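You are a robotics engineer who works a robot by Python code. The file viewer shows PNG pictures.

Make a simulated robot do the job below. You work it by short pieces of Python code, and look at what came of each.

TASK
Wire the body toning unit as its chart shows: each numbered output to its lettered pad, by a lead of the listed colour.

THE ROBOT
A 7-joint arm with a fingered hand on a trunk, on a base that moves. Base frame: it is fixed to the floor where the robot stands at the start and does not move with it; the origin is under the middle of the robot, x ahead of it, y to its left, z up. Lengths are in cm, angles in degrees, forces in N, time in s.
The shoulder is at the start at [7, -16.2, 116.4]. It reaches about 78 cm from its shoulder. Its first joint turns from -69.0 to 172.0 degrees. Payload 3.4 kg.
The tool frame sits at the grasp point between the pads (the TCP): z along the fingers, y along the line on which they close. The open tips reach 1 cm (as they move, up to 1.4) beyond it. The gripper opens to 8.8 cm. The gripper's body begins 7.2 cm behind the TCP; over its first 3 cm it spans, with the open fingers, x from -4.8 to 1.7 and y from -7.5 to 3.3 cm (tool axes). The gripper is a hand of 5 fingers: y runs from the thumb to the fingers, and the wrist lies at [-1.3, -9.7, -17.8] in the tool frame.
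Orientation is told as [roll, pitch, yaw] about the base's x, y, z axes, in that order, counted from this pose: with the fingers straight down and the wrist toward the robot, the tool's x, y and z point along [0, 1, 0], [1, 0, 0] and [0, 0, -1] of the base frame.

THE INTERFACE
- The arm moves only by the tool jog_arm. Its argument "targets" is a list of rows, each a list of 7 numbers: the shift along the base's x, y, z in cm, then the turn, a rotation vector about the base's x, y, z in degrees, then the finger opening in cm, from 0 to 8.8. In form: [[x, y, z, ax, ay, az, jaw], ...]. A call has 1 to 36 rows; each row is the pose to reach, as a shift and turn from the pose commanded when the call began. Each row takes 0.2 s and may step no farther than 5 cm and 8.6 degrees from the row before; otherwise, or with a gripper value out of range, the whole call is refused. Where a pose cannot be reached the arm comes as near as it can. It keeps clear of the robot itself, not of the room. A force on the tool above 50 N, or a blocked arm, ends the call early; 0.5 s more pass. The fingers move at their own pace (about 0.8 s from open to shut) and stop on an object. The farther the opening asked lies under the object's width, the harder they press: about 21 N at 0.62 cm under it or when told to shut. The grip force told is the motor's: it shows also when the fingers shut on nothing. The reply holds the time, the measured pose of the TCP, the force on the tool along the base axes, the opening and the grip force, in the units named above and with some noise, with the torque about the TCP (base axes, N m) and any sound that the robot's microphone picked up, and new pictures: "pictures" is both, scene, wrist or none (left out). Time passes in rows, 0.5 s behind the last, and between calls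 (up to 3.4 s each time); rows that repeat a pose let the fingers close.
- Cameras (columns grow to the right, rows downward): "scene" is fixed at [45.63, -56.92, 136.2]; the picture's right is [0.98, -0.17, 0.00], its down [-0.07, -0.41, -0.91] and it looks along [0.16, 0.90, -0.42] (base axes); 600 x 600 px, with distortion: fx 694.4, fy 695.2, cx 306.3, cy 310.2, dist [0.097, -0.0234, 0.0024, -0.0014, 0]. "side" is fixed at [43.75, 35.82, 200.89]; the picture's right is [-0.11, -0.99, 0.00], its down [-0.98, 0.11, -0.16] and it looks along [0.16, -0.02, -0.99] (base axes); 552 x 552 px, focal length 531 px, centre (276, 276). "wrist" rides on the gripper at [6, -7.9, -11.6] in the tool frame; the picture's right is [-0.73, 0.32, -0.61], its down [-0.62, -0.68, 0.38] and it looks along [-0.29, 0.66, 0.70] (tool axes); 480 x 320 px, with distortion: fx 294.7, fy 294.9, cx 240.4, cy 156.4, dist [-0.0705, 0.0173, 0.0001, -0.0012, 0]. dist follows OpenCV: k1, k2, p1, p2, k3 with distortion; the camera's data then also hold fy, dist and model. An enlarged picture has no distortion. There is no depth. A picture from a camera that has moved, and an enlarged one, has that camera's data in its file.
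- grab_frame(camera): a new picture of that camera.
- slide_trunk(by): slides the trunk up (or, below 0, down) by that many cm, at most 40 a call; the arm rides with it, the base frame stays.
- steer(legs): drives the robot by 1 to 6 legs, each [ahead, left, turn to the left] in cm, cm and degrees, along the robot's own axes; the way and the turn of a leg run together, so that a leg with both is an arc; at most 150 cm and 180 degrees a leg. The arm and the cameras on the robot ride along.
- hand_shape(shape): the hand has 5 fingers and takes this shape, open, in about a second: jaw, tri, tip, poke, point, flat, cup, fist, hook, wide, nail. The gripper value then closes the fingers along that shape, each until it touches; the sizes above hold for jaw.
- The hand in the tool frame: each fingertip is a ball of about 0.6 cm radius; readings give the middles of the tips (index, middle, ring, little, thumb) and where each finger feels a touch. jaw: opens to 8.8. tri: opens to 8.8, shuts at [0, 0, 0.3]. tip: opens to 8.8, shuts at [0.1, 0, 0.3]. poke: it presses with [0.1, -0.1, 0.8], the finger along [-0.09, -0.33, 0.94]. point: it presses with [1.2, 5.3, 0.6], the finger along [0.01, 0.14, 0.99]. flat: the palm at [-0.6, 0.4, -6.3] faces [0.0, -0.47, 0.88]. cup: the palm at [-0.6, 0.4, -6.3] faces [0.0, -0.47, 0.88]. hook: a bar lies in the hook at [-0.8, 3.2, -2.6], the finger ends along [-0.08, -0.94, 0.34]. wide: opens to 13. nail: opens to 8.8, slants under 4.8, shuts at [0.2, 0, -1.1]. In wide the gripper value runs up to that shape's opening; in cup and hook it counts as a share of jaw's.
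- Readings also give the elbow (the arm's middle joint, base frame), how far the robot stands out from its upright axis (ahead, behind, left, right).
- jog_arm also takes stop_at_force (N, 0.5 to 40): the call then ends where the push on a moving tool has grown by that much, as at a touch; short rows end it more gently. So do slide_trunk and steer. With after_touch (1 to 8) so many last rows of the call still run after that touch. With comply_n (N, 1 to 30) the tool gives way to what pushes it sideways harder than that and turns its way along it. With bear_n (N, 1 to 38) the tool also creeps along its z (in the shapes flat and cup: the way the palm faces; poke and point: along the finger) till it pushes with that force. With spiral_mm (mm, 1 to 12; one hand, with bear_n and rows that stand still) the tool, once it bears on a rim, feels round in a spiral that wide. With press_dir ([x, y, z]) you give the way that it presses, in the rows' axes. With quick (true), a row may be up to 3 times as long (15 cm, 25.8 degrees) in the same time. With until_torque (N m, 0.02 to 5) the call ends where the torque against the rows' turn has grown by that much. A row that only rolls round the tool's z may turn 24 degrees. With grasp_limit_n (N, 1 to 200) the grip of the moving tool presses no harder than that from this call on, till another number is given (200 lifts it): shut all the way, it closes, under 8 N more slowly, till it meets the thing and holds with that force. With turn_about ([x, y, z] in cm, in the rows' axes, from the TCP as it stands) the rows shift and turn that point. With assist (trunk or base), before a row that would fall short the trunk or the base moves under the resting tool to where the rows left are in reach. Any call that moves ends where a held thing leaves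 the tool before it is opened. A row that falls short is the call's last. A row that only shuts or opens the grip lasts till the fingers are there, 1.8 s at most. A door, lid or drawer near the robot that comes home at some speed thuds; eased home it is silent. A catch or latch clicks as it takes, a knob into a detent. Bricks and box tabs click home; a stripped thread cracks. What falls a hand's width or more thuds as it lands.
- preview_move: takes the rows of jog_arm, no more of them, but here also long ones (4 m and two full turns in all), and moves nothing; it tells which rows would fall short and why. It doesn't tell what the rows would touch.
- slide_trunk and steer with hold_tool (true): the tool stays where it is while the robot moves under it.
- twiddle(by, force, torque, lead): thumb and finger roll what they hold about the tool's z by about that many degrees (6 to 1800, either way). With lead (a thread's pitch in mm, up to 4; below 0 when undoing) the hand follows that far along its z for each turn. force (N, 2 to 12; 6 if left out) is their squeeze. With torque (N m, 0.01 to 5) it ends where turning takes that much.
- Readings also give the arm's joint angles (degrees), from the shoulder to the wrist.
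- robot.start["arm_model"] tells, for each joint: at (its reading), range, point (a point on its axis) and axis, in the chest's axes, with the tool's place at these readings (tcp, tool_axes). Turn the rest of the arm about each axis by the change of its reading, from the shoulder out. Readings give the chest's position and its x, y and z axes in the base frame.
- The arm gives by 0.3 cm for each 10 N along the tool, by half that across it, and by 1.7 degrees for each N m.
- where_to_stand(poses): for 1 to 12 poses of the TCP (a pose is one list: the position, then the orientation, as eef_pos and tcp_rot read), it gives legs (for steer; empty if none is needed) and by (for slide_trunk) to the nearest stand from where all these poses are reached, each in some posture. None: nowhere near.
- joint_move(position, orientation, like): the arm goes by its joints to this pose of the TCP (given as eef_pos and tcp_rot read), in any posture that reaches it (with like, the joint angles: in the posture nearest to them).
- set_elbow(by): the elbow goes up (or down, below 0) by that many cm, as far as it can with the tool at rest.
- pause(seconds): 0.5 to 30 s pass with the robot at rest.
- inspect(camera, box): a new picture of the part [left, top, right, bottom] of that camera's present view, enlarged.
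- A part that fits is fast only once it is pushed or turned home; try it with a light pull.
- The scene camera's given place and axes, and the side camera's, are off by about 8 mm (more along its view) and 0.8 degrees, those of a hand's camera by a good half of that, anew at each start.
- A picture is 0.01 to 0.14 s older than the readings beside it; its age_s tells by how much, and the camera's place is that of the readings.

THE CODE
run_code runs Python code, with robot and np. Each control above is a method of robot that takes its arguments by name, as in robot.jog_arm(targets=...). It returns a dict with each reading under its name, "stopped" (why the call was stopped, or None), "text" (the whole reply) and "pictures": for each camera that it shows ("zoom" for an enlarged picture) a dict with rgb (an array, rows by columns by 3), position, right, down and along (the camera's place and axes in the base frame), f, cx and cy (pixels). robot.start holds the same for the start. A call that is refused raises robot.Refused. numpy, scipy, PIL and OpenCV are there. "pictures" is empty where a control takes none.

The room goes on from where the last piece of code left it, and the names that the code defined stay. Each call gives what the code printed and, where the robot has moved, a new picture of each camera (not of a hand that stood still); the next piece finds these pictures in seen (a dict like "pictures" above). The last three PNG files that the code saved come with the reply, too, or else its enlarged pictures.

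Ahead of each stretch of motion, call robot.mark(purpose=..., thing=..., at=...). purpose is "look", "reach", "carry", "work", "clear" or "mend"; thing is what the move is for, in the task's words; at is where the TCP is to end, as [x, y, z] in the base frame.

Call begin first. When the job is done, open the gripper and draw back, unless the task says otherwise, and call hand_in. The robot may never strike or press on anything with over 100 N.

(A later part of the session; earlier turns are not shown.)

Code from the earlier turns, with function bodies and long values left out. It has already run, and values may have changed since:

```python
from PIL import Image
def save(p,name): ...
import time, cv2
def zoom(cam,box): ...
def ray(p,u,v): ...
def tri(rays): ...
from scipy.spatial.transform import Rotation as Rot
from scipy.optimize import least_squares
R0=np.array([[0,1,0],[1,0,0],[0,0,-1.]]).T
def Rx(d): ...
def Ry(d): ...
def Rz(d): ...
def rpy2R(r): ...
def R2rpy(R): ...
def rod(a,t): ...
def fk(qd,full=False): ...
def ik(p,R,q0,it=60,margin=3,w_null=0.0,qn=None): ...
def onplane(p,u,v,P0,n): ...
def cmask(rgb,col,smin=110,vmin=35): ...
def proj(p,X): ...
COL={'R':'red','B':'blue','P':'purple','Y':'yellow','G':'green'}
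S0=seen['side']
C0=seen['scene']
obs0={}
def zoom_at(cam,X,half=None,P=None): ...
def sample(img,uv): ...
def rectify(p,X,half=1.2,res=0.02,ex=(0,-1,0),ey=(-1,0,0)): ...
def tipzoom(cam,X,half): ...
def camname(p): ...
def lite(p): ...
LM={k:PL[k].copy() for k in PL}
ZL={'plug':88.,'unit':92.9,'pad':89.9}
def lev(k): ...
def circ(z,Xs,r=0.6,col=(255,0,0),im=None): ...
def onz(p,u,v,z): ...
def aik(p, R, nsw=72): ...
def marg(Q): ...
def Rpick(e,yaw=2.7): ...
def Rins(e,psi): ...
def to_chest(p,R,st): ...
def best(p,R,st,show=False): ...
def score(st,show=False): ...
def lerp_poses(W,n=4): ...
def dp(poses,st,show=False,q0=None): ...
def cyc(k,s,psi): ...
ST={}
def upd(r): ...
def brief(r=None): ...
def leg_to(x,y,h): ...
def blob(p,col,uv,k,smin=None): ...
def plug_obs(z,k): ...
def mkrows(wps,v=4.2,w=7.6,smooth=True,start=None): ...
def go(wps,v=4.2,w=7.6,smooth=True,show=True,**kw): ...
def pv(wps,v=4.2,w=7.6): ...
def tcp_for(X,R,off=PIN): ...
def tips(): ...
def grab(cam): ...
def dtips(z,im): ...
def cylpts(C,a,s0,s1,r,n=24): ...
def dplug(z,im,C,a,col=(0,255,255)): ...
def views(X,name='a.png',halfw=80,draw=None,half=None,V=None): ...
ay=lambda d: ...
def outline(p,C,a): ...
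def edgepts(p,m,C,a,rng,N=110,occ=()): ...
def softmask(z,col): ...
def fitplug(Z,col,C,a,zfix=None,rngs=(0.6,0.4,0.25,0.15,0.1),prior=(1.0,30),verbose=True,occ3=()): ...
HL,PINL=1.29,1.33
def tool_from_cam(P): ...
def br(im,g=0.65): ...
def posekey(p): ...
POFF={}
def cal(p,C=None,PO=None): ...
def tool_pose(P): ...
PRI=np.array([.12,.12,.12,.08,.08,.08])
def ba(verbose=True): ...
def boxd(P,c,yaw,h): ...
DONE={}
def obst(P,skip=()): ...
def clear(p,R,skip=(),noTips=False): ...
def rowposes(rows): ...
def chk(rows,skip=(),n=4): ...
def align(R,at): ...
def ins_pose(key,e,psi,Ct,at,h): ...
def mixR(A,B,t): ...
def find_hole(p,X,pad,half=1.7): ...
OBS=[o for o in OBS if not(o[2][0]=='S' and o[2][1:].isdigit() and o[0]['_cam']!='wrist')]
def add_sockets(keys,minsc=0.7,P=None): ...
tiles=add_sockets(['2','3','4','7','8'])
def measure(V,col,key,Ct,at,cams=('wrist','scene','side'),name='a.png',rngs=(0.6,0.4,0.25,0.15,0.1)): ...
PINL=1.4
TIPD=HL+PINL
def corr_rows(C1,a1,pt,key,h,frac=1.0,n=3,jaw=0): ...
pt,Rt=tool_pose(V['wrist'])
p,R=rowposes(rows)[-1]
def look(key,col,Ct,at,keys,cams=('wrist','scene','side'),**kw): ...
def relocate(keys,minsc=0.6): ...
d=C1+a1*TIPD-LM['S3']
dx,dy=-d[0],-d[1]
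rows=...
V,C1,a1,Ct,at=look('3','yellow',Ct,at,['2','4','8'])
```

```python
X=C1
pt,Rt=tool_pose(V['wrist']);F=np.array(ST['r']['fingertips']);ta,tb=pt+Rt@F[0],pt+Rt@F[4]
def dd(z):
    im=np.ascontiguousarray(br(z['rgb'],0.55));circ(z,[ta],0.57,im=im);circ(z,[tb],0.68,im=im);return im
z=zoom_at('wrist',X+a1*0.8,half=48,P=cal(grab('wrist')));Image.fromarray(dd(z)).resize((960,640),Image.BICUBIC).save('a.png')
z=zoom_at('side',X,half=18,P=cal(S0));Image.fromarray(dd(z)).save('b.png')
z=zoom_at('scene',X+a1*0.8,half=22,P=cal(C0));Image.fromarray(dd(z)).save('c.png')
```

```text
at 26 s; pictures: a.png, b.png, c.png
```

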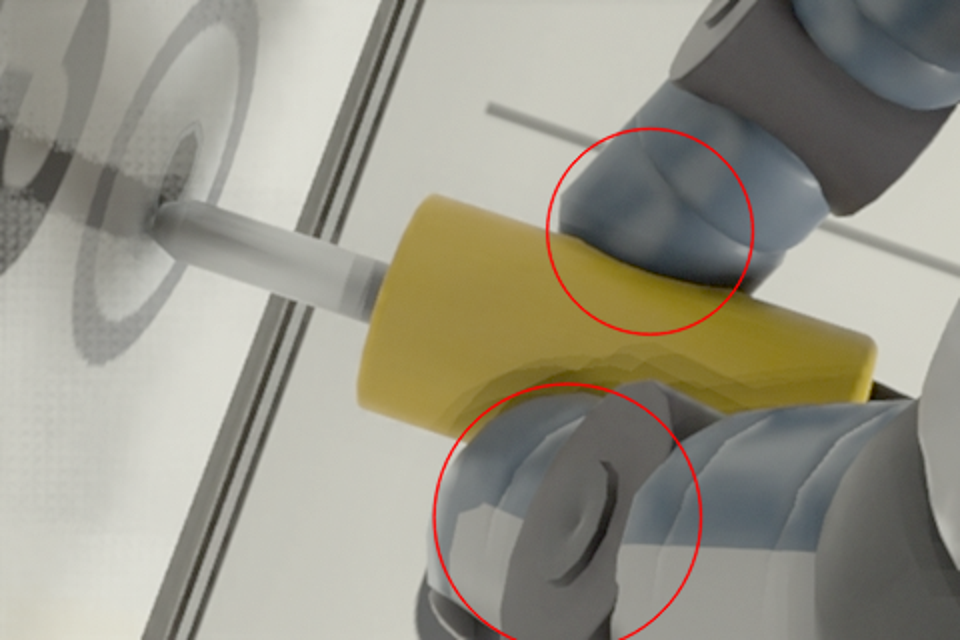

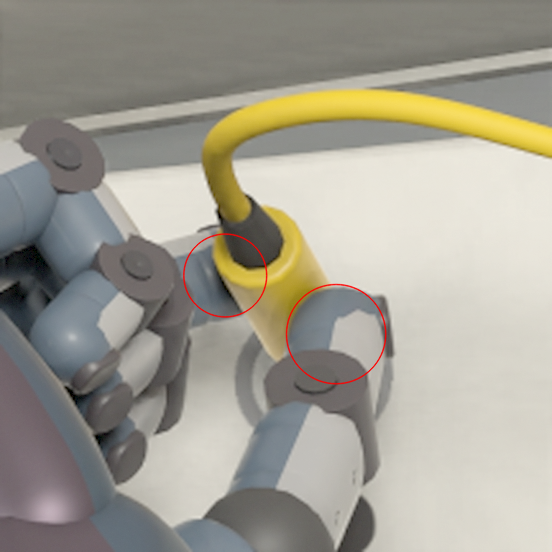

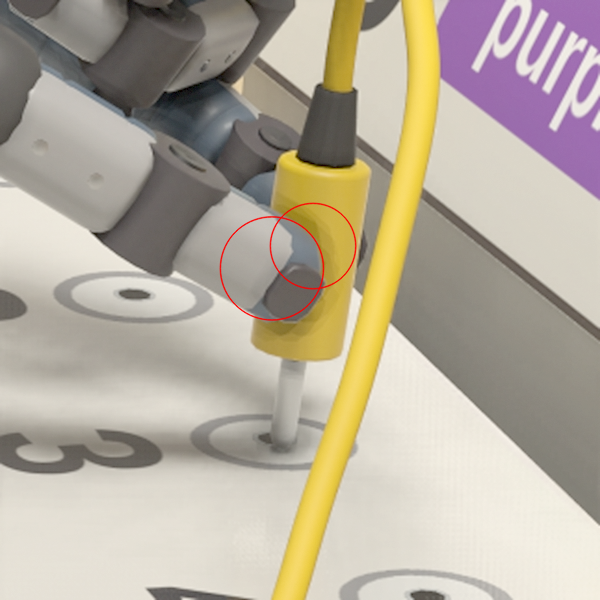

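```python
d=C1+a1*TIPD-LM['S3'];dx,dy=-d[0],-d[1]
r=upd(robot.jog_arm(targets=[[0,0,0.13,0,0,0,0],[dx,dy,0.13,0,0,0,0],[dx,dy,0.13,0,0,0,0]]));brief()
V,C1,a1,Ct,at=look('3','yellow',Ct,at,['2','4','8'])
```

```text
t 26.3 pos [89.49, 57.66, 95.3] rot [-56.4, 1.4, 55.1] F [0.0, -0.6, -0.3] T [-0.03, -0.01, -0.02] gap 0.79 grip 2.9 stop None
   tips [0.15, 0.82, 0.39] [0.11, -1.09, 0.25] q [95.4, 31.4, -123.6, 72.8, 29.3, -52.7, 35.9] elbow [60.58, 37.6, 117.92] base [15.6, 46.05, 30.3] chest 116.99
   >> touch: [[0.1, 0.63, 0.35], -, -, -, [0.05, -0.54, 0.15]]
   >> joints allow a turn about the tool's z of: [50.0, -60.0]
2 0.64 [ 0.06 -0.1 ]; 4 0.85 [-0.01  0.08]; 8 0.85 [-0.03 -0.02]; 
wrist offset [-0.23  0.03  0.1   0.   -0.    0.01] cost 1.9
fit yellow [89.84 57.37 95.06] [-0.072  0.04  -0.997] pts [69, 80, 68] cost/pt 0.99
tool [89.51 57.6  95.31] [89.49 57.66 95.3 ] plug in tool [-0.01  0.01  0.48] [0.875 0.017 0.483] phi 61.1 tilt 4.7 tip-hole [-0.03  0.16  0.1 ] centre-hole [0.16 0.06 2.78]
at 26 s; pictures: scene, wrist, side, a.png
```

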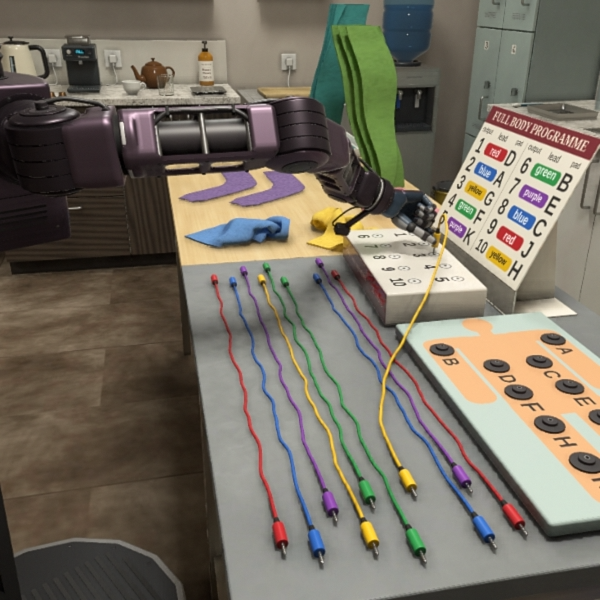

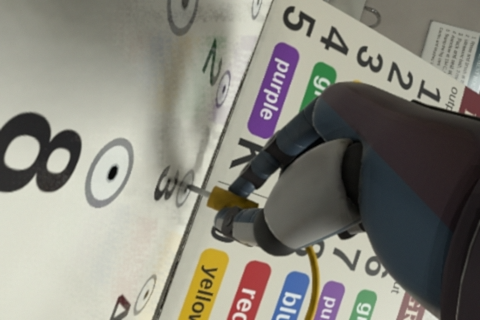

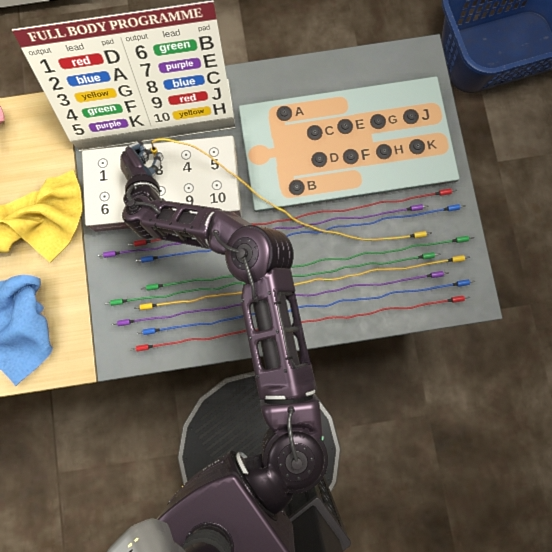

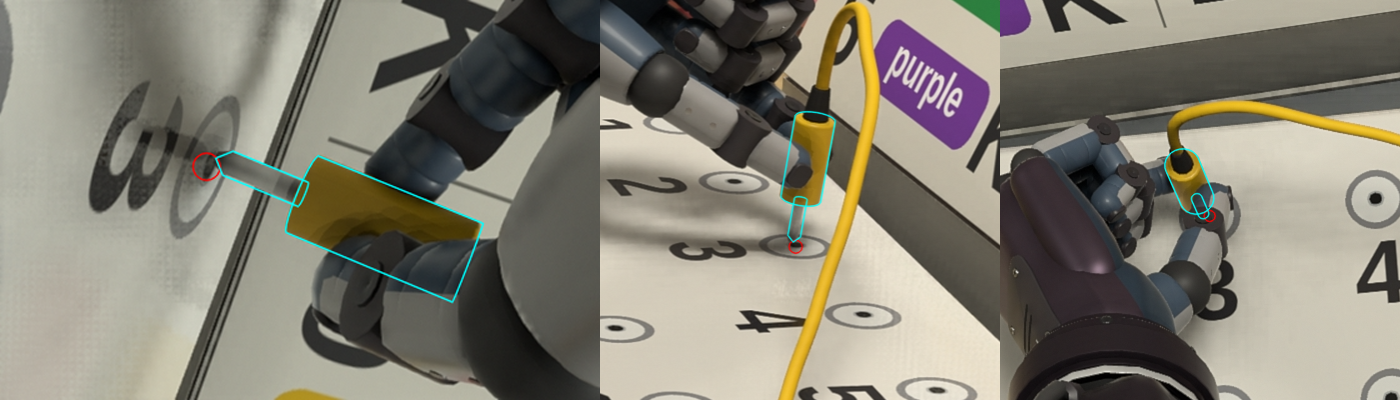

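```python
dx,dy=0.06,-0.11
rows=[[dx,dy,0,0,0,0,0]]+[[dx,dy,-0.07*i,0,0,0,0] for i in range(1,11)]
r=upd(robot.jog_arm(targets=rows,stop_at_force=3.0));brief()
V,C1,a1,Ct,at=look('3','yellow',Ct,at,['2','4','8'])
```

```text
t 29.4 pos [89.58, 57.57, 94.61] rot [-56.4, 1.4, 55.1] F [0.1, -0.3, 1.8] T [0.0, -0.01, 0.0] gap 0.74 grip 5.7 stop stopped in row 11: the force on the tool changed by as much as was asked; the commanded pose now lies on the row's line, as far along as the tool got
   tips [0.11, 0.77, 0.32] [0.13, -1.18, 0.3] q [94.5, 31.3, -123.5, 72.1, 28.6, -52.3, 36.3] elbow [60.72, 37.57, 117.34] base [15.6, 46.05, 30.3] chest 116.99
   >> touch: [[0.08, 0.66, 0.33], -, -, -, [0.14, -0.62, 0.32]]
   >> joints allow a turn about the tool's z of: [50.0, -60.0]
   >> stopped in row 11: the force on the tool changed by as much as was asked; the commanded pose now lies on the row's line, as far along as the tool got
2 0.62 [0.06 0.07]; 4 0.82 [0.05 0.11]; 8 0.85 [0.04 0.08]; 
wrist offset [-0.04 -0.06  0.09 -0.   -0.01 -0.  ] cost 0.5
fit yellow [89.88 57.23 94.58] [-0.055  0.035 -0.998] pts [63, 79, 69] cost/pt 0.99
tool [89.57 57.49 94.75] [89.58 57.57 94.61] plug in tool [-0.08 -0.04  0.43] [0.867 0.024 0.498] phi 60.1 tilt 3.7 tip-hole [ 0.05  0.01 -0.38] centre-hole [ 0.19 -0.09  2.3 ]
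at 29 s; pictures: scene, wrist, side, a.png
```

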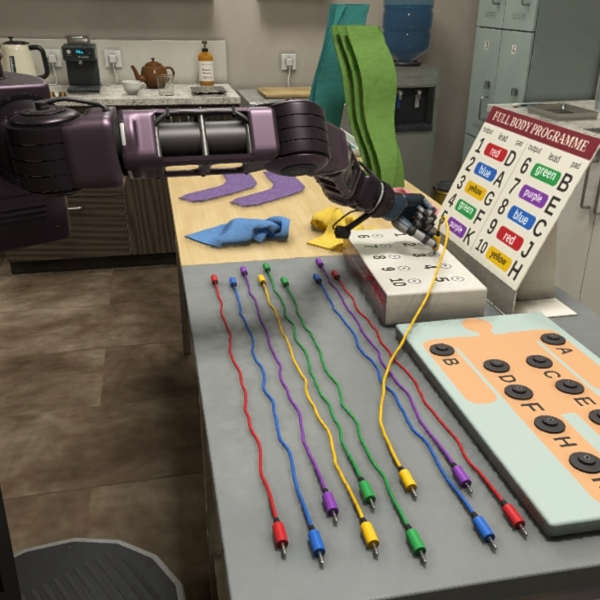

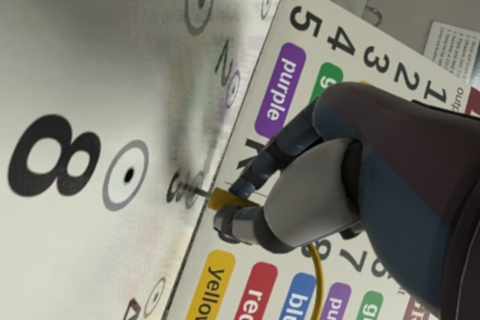

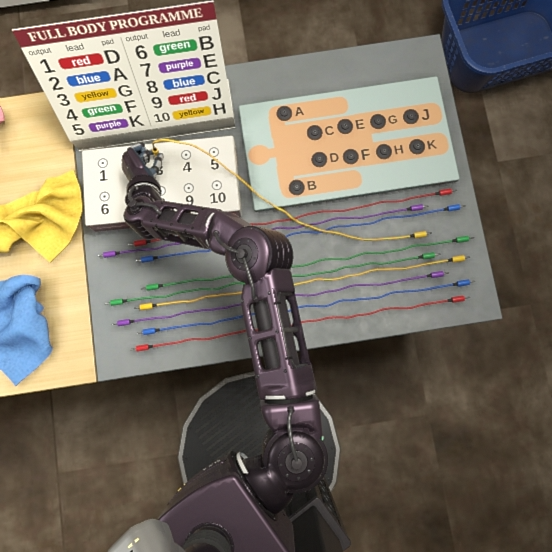

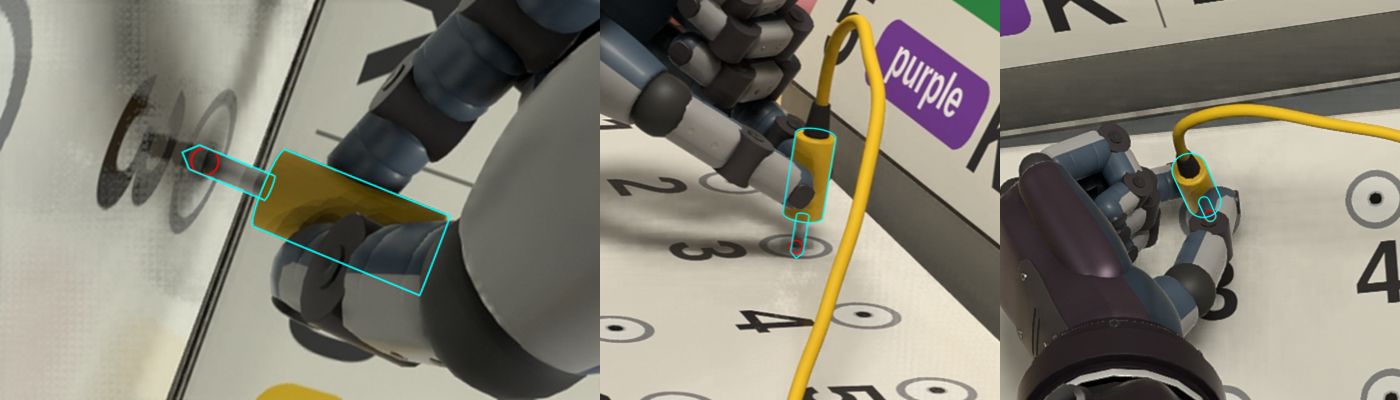

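```python
dx,dy=-0.15,0.08
rows=[[dx*min(1,i/3),dy*min(1,i/3),-0.1*i,0,0,0,0] for i in range(1,15)]
r=upd(robot.jog_arm(targets=rows,stop_at_force=10.0,grasp_limit_n=10));brief()
V,C1,a1,Ct,at=look('3','yellow',Ct,at,['2','4','8'])
```

```text
t 32.6 pos [89.27, 57.71, 93.5] rot [-56.5, 1.3, 55.2] F [-3.3, 1.0, 5.6] T [-0.03, -0.01, 0.0] gap 0.64 grip 9.8 stop None
   tips [0.1, 0.6, 0.22] [0.09, -1.0, 0.21] q [92.7, 30.8, -123.1, 71.3, 26.9, -52.3, 37.7] elbow [60.61, 37.78, 116.6] base [15.59, 46.05, 30.3] chest 116.91
   >> touch: [[0.03, 0.53, 0.38], -, -, -, [0.0, -0.59, 0.33]]
   >> joints allow a turn about the tool's z of: [50.0, -60.0]
2 0.75 [-0.    0.09]; 4 0.89 [-0.02  0.13]; 8 0.86 [-0.02  0.11]; 
wrist offset [-0.04 -0.1   0.03 -0.   -0.    0.  ] cost 0.5
fit yellow [89.78 57.34 93.99] [-0.033  0.004 -0.999] pts [27, 77, 79] cost/pt 0.86
tool [89.31 57.67 93.55] [89.27 57.71 93.5 ] plug in tool [-0.68 -0.02  0.25] [0.85  0.008 0.527] phi 58.2 tilt 1.9 tip-hole [ 0.01  0.03 -0.98] centre-hole [0.09 0.02 1.71]
at 33 s; pictures: scene, wrist, side, a.png
```

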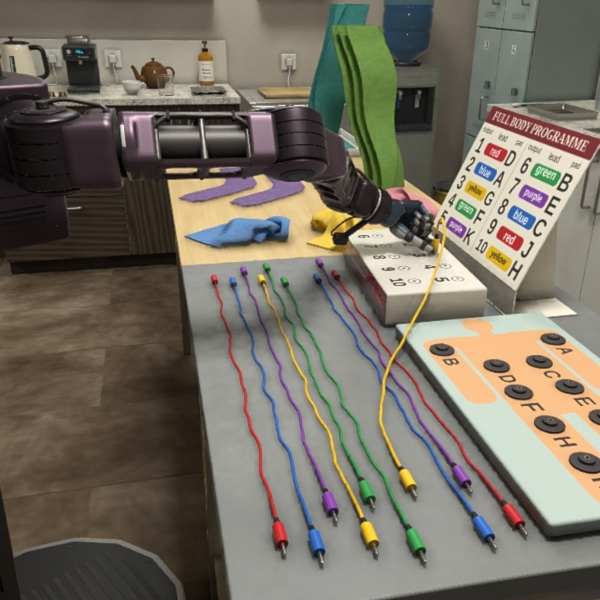

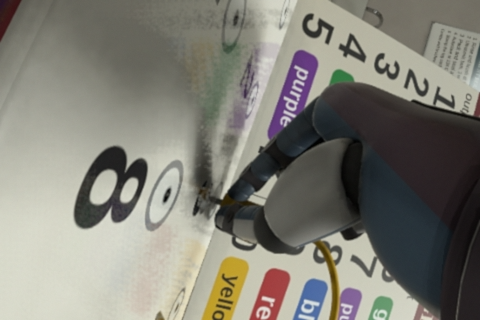

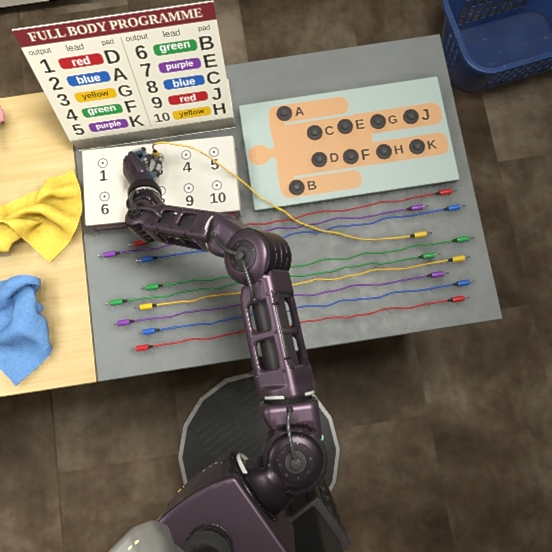

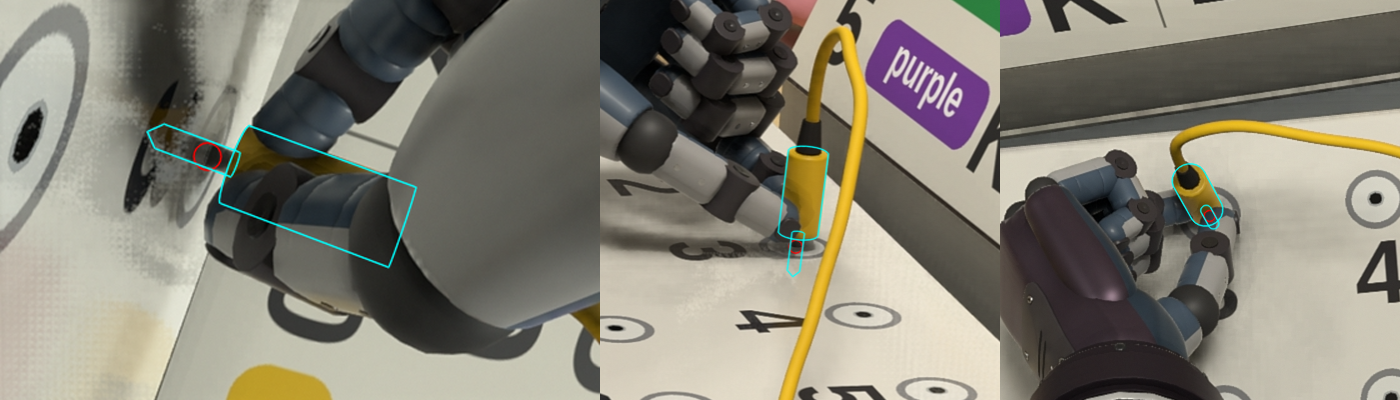

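```python
pt,Rt=tool_pose(V['wrist'])
PM=np.array([0.1,-0.1,0.3])
goal=C1-a1*(HL+0.8);dlt=goal-(pt+Rt@PM);print(dlt)
rows=[[0,0,0.1,0,0,0,2.0],[0,0,0.1,0,0,0,2.0],list(dlt*[1,1,0.5])+[0,0,0,2.0],list(dlt)+[0,0,0,2.0],list(dlt)+[0,0,0,0],list(dlt)+[0,0,0,0]]
r=upd(robot.jog_arm(targets=[[float(x) for x in q] for q in rows],grasp_limit_n=5));ST['jaw']=0;brief()
def look2(key,col,keys,C=None,cams=('wrist','scene','side')):
    V=views(LM['S'+key]+[0,0,1.5],name=None);relocate(keys);pt,Rt=tool_pose(V['wrist'])
    C=LM['S'+key]+[0,0,1.5] if C is None else C
    return (V,)+measure(V,col,key,Rt.T@(C-pt),Rt.T@np.array([0,0,-1.]),cams)
V,C1,a1,Ct,at=look2('3','yellow',['2','4','8'],C1)
```

```text
[ 0.44220029 -0.14741276  2.76869969]
t 35.5 pos [89.78, 57.4, 96.16] rot [-56.3, 1.3, 55.2] F [1.0, 0.9, 2.5] T [0.0, 0.02, 0.0] gap 0.0 grip 4.8 stop None
   tips [0.34, 0.54, 0.46] [-0.01, -0.82, 0.27] q [95.6, 32.0, -122.3, 72.5, 29.8, -52.6, 33.9] elbow [60.54, 37.09, 118.15] base [15.6, 46.05, 30.3] chest 116.96
   >> mean force: [0.48, 0.46, 1.21]
   >> touch: [[0.3, 0.17, 0.33], -, -, -, [0.2, -0.52, 0.22]]
   >> joints allow a turn about the tool's z of: [50.0, -60.0]
2 0.71 [0.03 0.04]; 4 0.83 [-0.    0.16]; 8 0.87 [-0.04  0.09]; 
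wrist offset [-0.13 -0.08  0.1  -0.02 -0.01  0.01] cost 1.2
fit yellow [89.68 57.31 94.  ] [ 0.009  0.013 -1.   ] pts [97, 87, 13] cost/pt 0.39
tool [89.84 57.42 96.1 ] [89.78 57.4  96.16] plug in tool [ 1.79 -0.13  1.11] [0.832 0.041 0.553] phi 56.4 tilt 0.9 tip-hole [ 0.02  0.03 -0.97] centre-hole [-0.01 -0.    1.72]
at 36 s; pictures: scene, wrist, side, a.png
```

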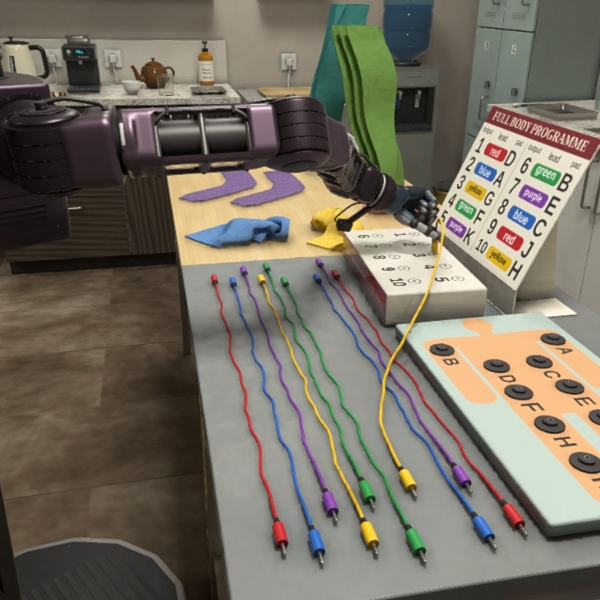

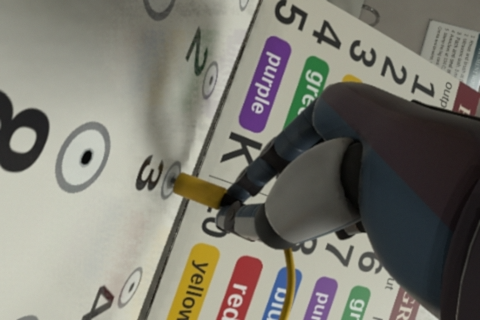

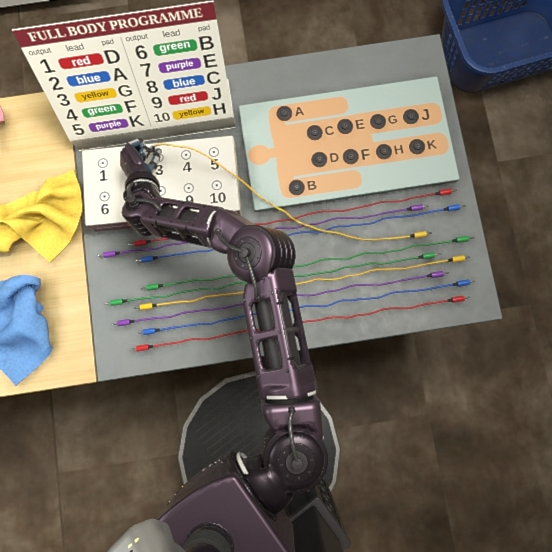

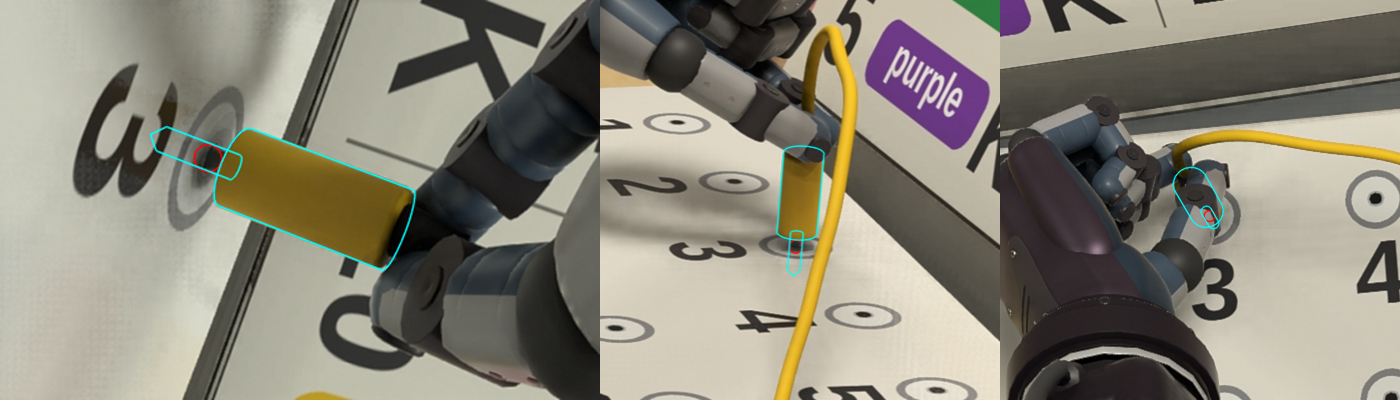

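```python
rows=[[0,0,-0.1*i,0,0,0,0] for i in range(1,14)]
r=upd(robot.jog_arm(targets=rows,stop_at_force=13.0,grasp_limit_n=7));brief()
V,C1,a1,Ct,at=look2('3','yellow',['2','4','8'],C1-[0,0,0.3])
```

```text
t 38.7 pos [89.93, 57.57, 95.68] rot [-56.9, 1.3, 55.2] F [3.1, -0.3, 5.9] T [0.02, -0.05, -0.02] gap 0.0 grip 7.1 stop stopped in row 13: the force on the tool changed by as much as was asked; the commanded pose now lies on the row's line, as far along as the tool got
   tips [0.37, 0.41, 0.31] [-0.01, -0.82, 0.27] q [94.6, 31.7, -121.9, 71.9, 28.4, -52.8, 34.5] elbow [60.87, 37.58, 117.78] base [15.6, 46.05, 30.3] chest 116.95
   >> touch: [[0.51, 0.23, 0.33], -, -, -, [0.12, -0.5, 0.09]]
   >> joints allow a turn about the tool's z of: [50.0, -60.0]
   >> heard: snap
   >> stopped in row 13: the force on the tool changed by as much as was asked; the commanded pose now lies on the row's line, as far along as the tool got
2 0.7 [ 0.04 -0.03]; 4 0.88 [0.01 0.07]; 8 0.88 [-0.01  0.01]; 
wrist offset [-0.12  0.    0.07 -0.01 -0.   -0.  ] cost 0.7
fit yellow [89.65 57.37 93.61] [ 0.024 -0.014 -1.   ] pts [97, 82, 14] cost/pt 0.35
tool [89.92 57.53 95.74] [89.93 57.57 95.68] plug in tool [ 1.86 -0.24  1.05] [0.824 0.022 0.567] phi 55.5 tilt 1.6 tip-hole [ 0.03  0.02 -1.35] centre-hole [-0.03  0.06  1.33]
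at 39 s; pictures: scene, wrist, side, a.png
```

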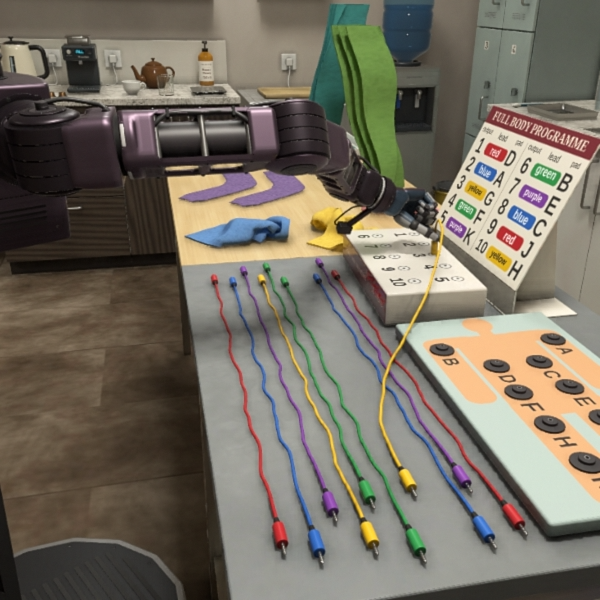

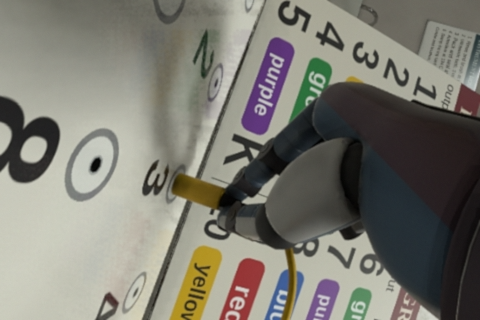

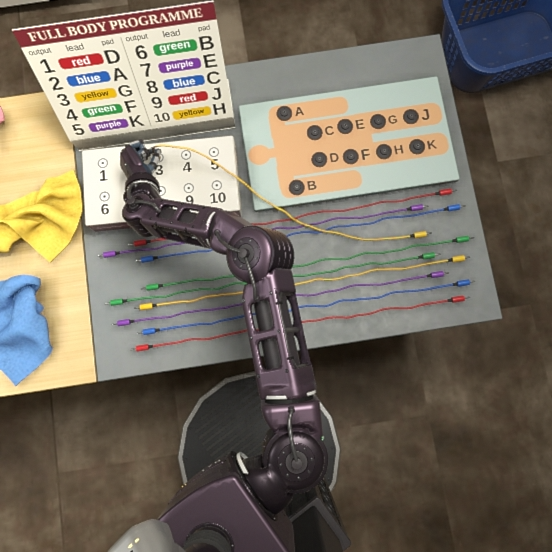

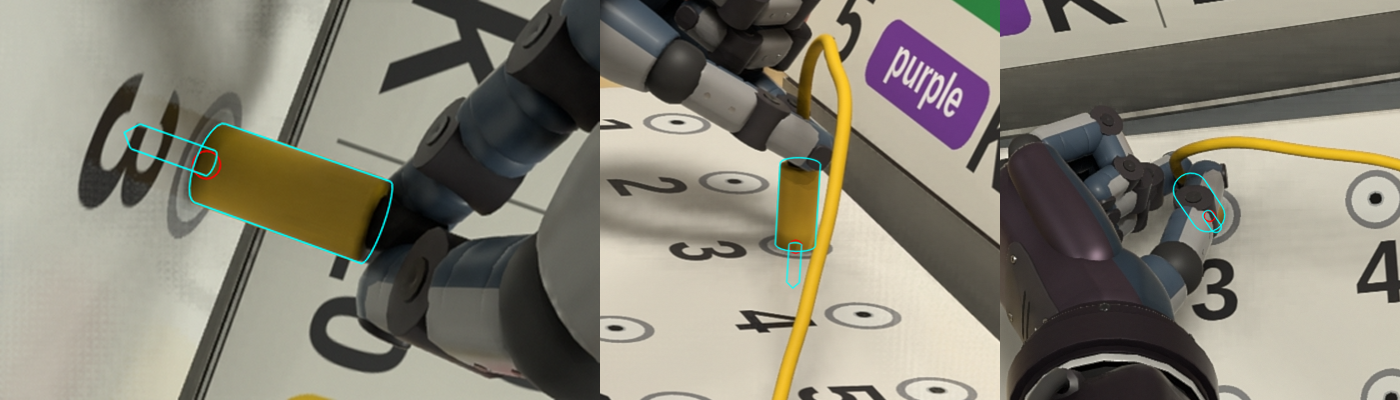

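```python
r=upd(robot.jog_arm(targets=[[0,0,0.2,0,0,0,0],[0,0,0.42,0,0,0,0],[0,0,0.42,0,0,0,0]]));brief()
V,C1,a1,Ct,at=look2('3','yellow',['2','4','8'],C1)
DONE['3']='Y2'
def find_plug(k,uv=None,cams=('side','scene'),name='b.png',yaw0=None):
    col=COL[k[0]];S=grab('side');X=LM[k] if uv is None else onz(S,*uv,ZL['plug'])
    z=zoom_at('side',X,P=cal(S));c,d,s,m=blob(z,col,proj(cal(z),X),19)
    X=onz(z,*c,ZL['plug']);a=onz(z,*(c+20*d),ZL['plug'])-X;a/=np.linalg.norm(a)
    ref=ay(yaw0) if yaw0 is not None else np.array([0,1. if k[-1]=='L' else -1.,0]);a*=np.sign(a@ref)
    V=views(X,name=None);C,a=fitplug([V[c] for c in cams],col,X,a,zfix=None if len(cams)>1 else ZL['plug'],rngs=(0.3,0.2,0.1))
    views(C,V=V,name=name,draw=lambda z,im:dplug(z,im,C,a))
    print(k,C.round(2),'yaw',np.degrees(np.arctan2(a[1],a[0])).round(1),'was',LM[k].round(2));return C,a
Cp,ap=find_plug('Y2R',(419,235))
```

```text
t 39.4 pos [89.96, 57.57, 95.79] rot [-56.7, 1.8, 55.3] F [1.8, -0.4, -0.4] T [0.0, 0.0, 0.0] gap 0.0 grip 7.2 stop None
   tips [0.33, 0.26, 0.44] [-0.01, -0.82, 0.27] q [95.1, 31.8, -121.8, 72.1, 29.7, -52.8, 33.3] elbow [60.72, 37.52, 117.95] base [15.6, 46.05, 30.3] chest 116.85
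   >> touch: [[0.55, 0.14, 0.28], -, -, -, [0.29, -0.41, 0.05]]
   >> joints allow a turn about the tool's z of: [50.0, -60.0]
2 0.74 [-0.03  0.04]; 4 0.9 [-0.08  0.17]; 8 0.9 [-0.09  0.09]; 
wrist offset [-0.15 -0.1   0.04  0.    0.01 -0.02] cost 1.2
fit yellow [89.64 57.37 93.62] [ 0.031 -0.01  -0.999] pts [96, 79, 15] cost/pt 0.34
tool [89.93 57.5  95.84] [89.96 57.57 95.79] plug in tool [ 1.96 -0.2   1.09] [0.818 0.042 0.573] phi 55.0 tilt 1.9 tip-hole [ 0.04  0.03 -1.35] centre-hole [-0.04  0.05  1.34]
fit yellow [67.74  2.46 86.82] [ 0.032 -0.999  0.012] pts [101, 104] cost/pt 1.0
Y2R [67.74  2.46 86.82] yaw -88.2 was [68.25  2.58 86.97]
at 39 s; pictures: scene, wrist, side, a.png, b.png
```

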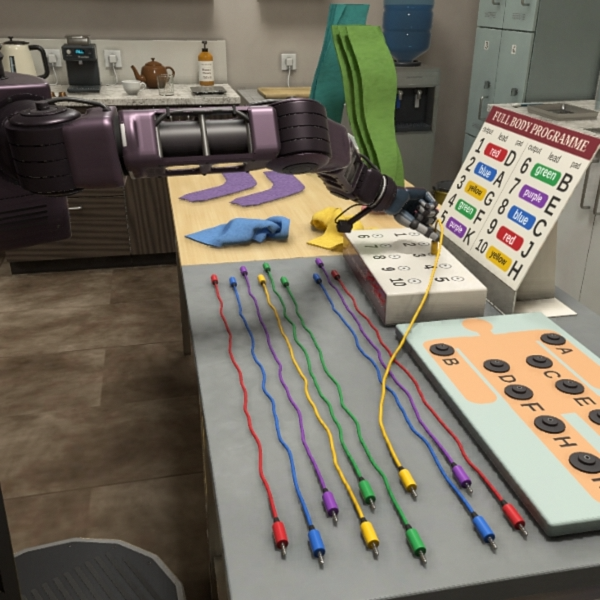

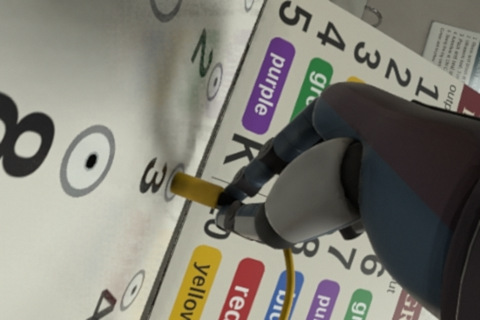

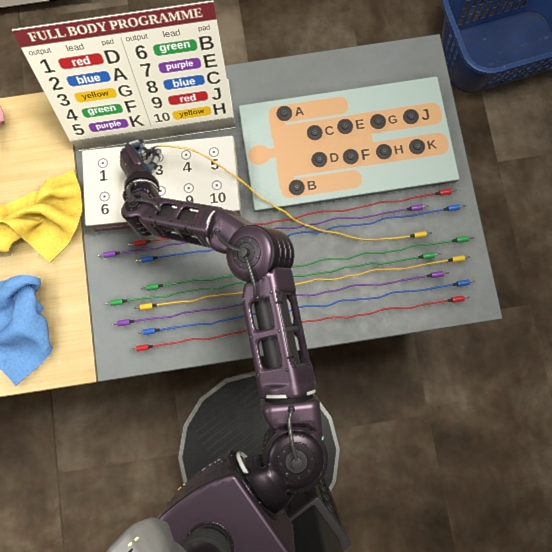

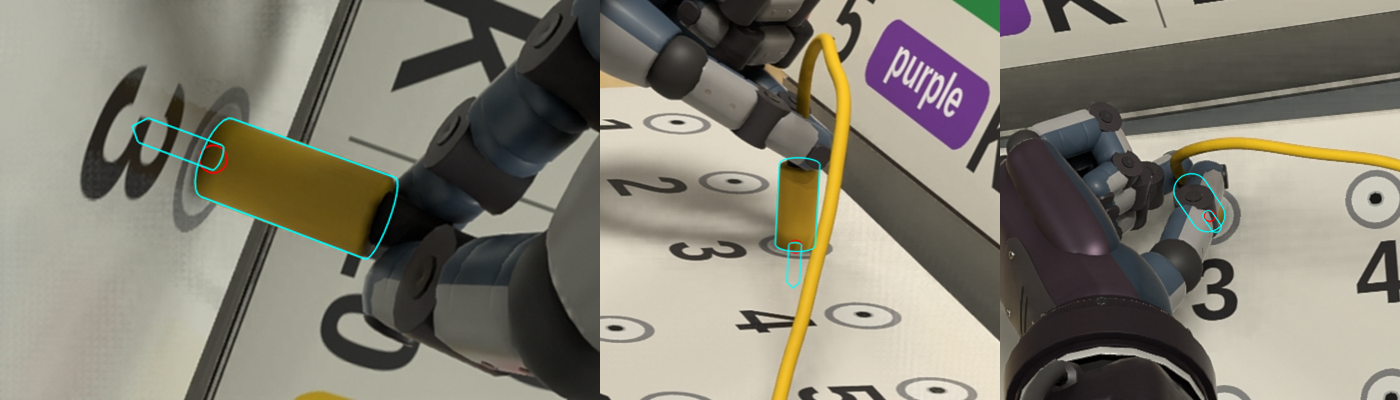

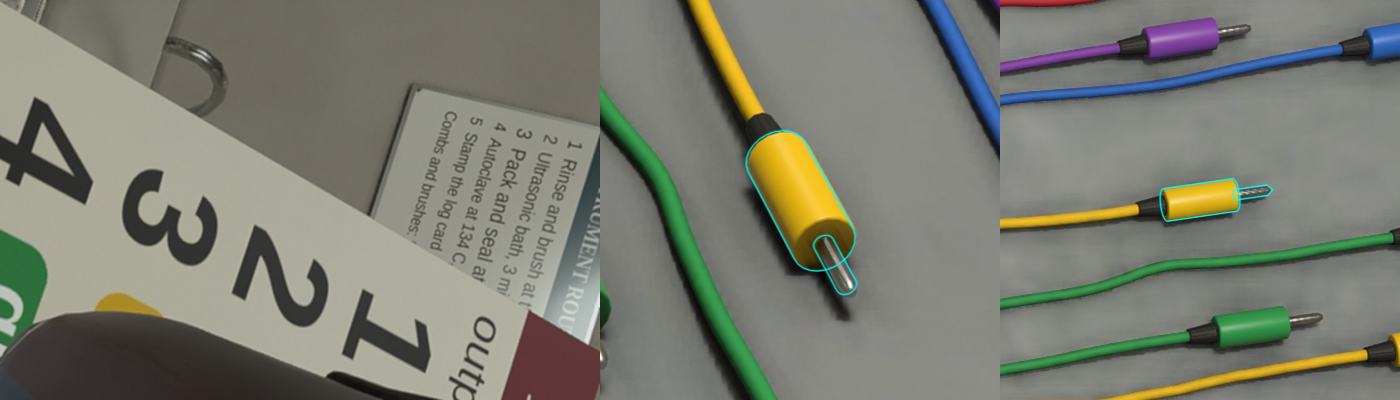

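```python
TL,TR=39,52
def pickR(a,e,pitch=-2,dyaw=0,tilt=None):
    yaw=np.degrees(np.arctan2(a[1],a[0]))+(-90 if e=='L' else 90)
    return Rz(yaw+dyaw)@Ry(pitch)@(Rx(tilt or TL) if e=='L' else Rx(-(tilt or TR)))@R0
PIN=np.array([0.03,-0.1,0.32])
def backdir(R):
    b=-R[:,2].copy();b[2]=0;return b/np.linalg.norm(b)
def runrows(rows,show=True,**kw):
    rows=[[round(float(x),3) for x in q] for q in rows]
    r=upd(robot.jog_arm(targets=rows,**kw));ST['jaw']=rows[-1][6]
    if show:brief()
    return r
def pvrows(rows):
    rr=robot.preview_move(targets=[[float(x) for x in q] for q in rows]);ok='every row is in reach' in rr['text']
    print(len(rows),'rows','ok' if ok else rr['text']);return ok
Rp=pickR(ap,'R');Xp=np.r_[Cp[:2],ZL['plug']];pre=tcp_for(Xp+[0,0,2.0],Rp)
robot.mark(purpose='clear',thing='yellow lead, plug in output 3',at=(ST['p']+backdir(ST['R'])*4+[0,0,2]).round(1).tolist())
b=backdir(ST['R'])
runrows([[0,0,0.3,0,0,0,0],[0,0,0.3,0,0,0,2.2],list(b*1.2+[0,0,0.6])+[0,0,0,2.2],list(b*3.5+[0,0,2.0])+[0,0,0,2.2]])
V,C1,a1,Ct,at=look2('3','yellow',['2','4','8'],C1)
wp=[(ST['p']+b*4+[0,-1,5],mixR(ST['R'],Rp,0.1),2.2),(np.array([72,30,103]),mixR(ST['R'],Rp,0.7),2.2),(pre+[0,3,5],Rp,2.2),(pre,Rp,2.2,2.2)]
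rows=mkrows(wp,v=4.6);chk(rows);pvrows(rows)
```

```text
t 41.3 pos [86.92, 59.45, 97.9] rot [-56.7, 1.8, 55.3] F [0.3, -0.8, 0.2] T [0.04, 0.02, -0.02] gap 2.4 grip 0.1 stop None
   tips [0.05, 1.76, 0.33] [-0.02, -1.74, 0.16] q [97.8, 31.3, -120.3, 79.4, 30.8, -60.2, 33.8] elbow [60.31, 37.57, 119.14] base [15.6, 46.05, 30.3] chest 116.99
   >> joints allow a turn about the tool's z of: [50.0, -70.0]
2 0.86 [-0.01  0.09]; 4 0.87 [-0.03  0.17]; 8 0.9 [-0.07  0.14]; 
wrist offset [-0.1  -0.11  0.06 -0.02 -0.02  0.01] cost 1.2
fit yellow [89.67 57.34 93.62] [ 0.032 -0.003 -0.999] pts [98, 100, 104] cost/pt 0.54
tool [86.93 59.46 97.98] [86.92 59.45 97.9 ] plug in tool [ 1.75 -0.03  5.28] [0.819 0.048 0.571] phi 55.1 tilt 1.8 tip-hole [ 0.07  0.02 -1.35] centre-hole [-0.02  0.03  1.34]
clearance [(1.95, 'table', 'tTip', 17), (6.06, 'plug3', 'iTip', 0), (7.47, 'board', 'iPIP', 17), (7.84, 'unit', 'tTip', 0)]
18 rows ok
at 41 s; pictures: scene, wrist, side, a.png
```

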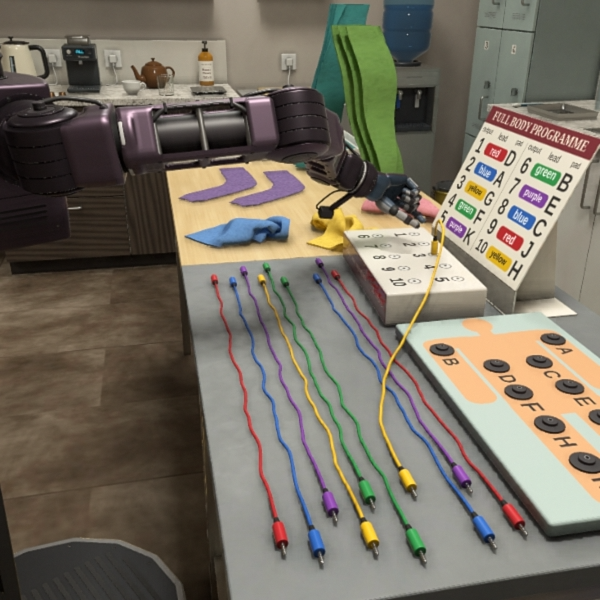

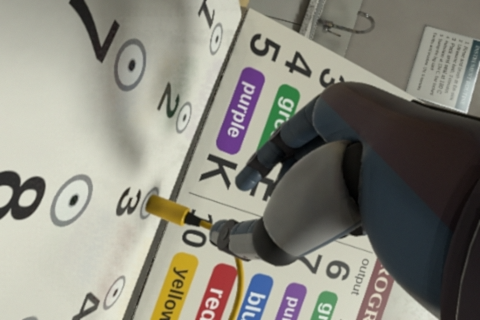

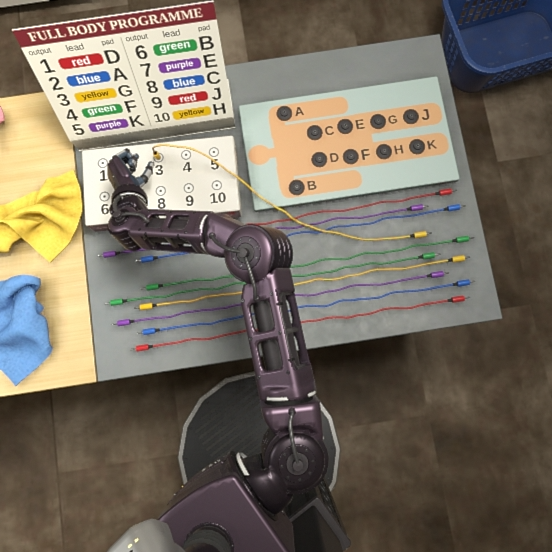

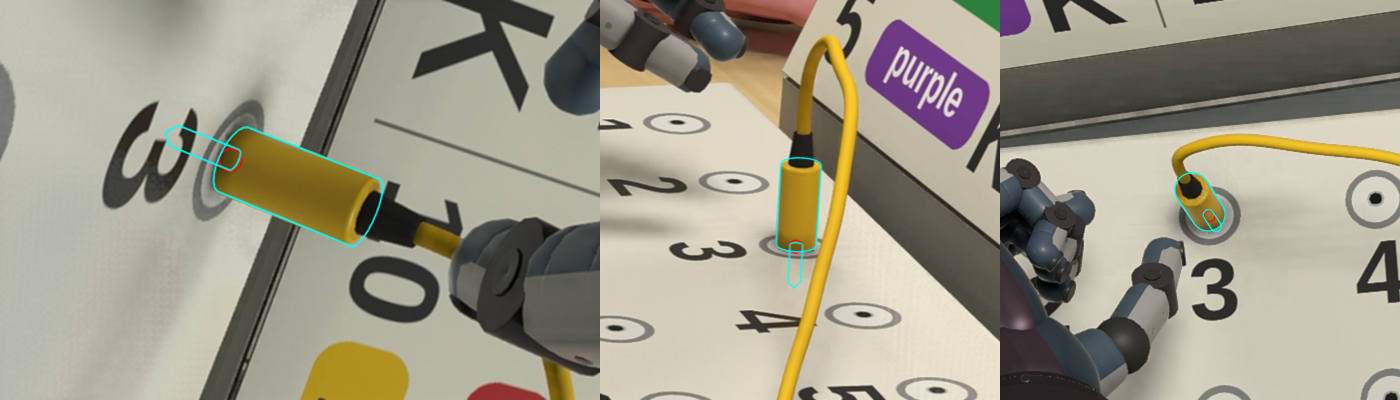

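```python
robot.mark(purpose='reach',thing='yellow lead, plug for pad G',at=tcp_for(Xp,Rp).round(1).tolist())
runrows(rows)
def prepick_look(k,Xp,ap,name='a.png'):
    V=views(Xp,name=None);pt,Rt=tool_from_cam(V['wrist']);pm=(pt+ST['p'])/2
    F=np.array(ST['r']['fingertips']);Cw,aw=fitplug([V['wrist']],COL[k[0]],Xp,ap,zfix=ZL['plug'],rngs=(0.5,0.3,0.15,0.1),prior=(0.3,3))
    print('cam tool',pt.round(2),'reading',ST['p'],'wrist plug - fixed plug',(Cw-Xp).round(2))
    def d(z,im):
        if camname(z)=='wrist':
            circ(z,[pt+Rt@F[0]],.57,im=im);circ(z,[pt+Rt@F[4]],.68,im=im);return dplug(z,im,Cw,aw)
        circ(z,[pm+Rt@F[0]],.57,im=im);circ(z,[pm+Rt@F[4]],.68,im=im);return dplug(z,im,Xp,ap)
    views(Xp+[0,0,1],V=V,draw=d,name=name);return V,pm,pt,Cw
V,pm,pt,Cw=prepick_look('Y2R',Xp,ap);print(pre)
```

```text
t 47.7 pos [67.93, 2.73, 89.27] rot [-52.0, -2.0, 1.7] F [0.0, 1.0, 0.1] T [0.0, -0.01, 0.01] gap 2.4 grip 0.1 stop None
   tips [0.05, 1.76, 0.33] [-0.02, -1.74, 0.16] q [6.5, 106.6, -65.2, 109.8, 8.5, -62.9, 82.6] elbow [45.41, 9.97, 124.0] base [15.6, 46.05, 30.3] chest 117.12
   >> joints allow a turn about the tool's z of: [290.0, -20.0]
fit yellow [67.3   3.83 86.97] [ 0.046 -0.999  0.   ] pts [75] cost/pt 1.58
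cam tool [68.17  2.81 89.12] reading [67.93  2.73 89.27] wrist plug - fixed plug [-0.44  1.37 -0.  ]
[67.72177     2.66432455 89.1962238 ]
at 48 s; pictures: scene, wrist, side, a.png
```

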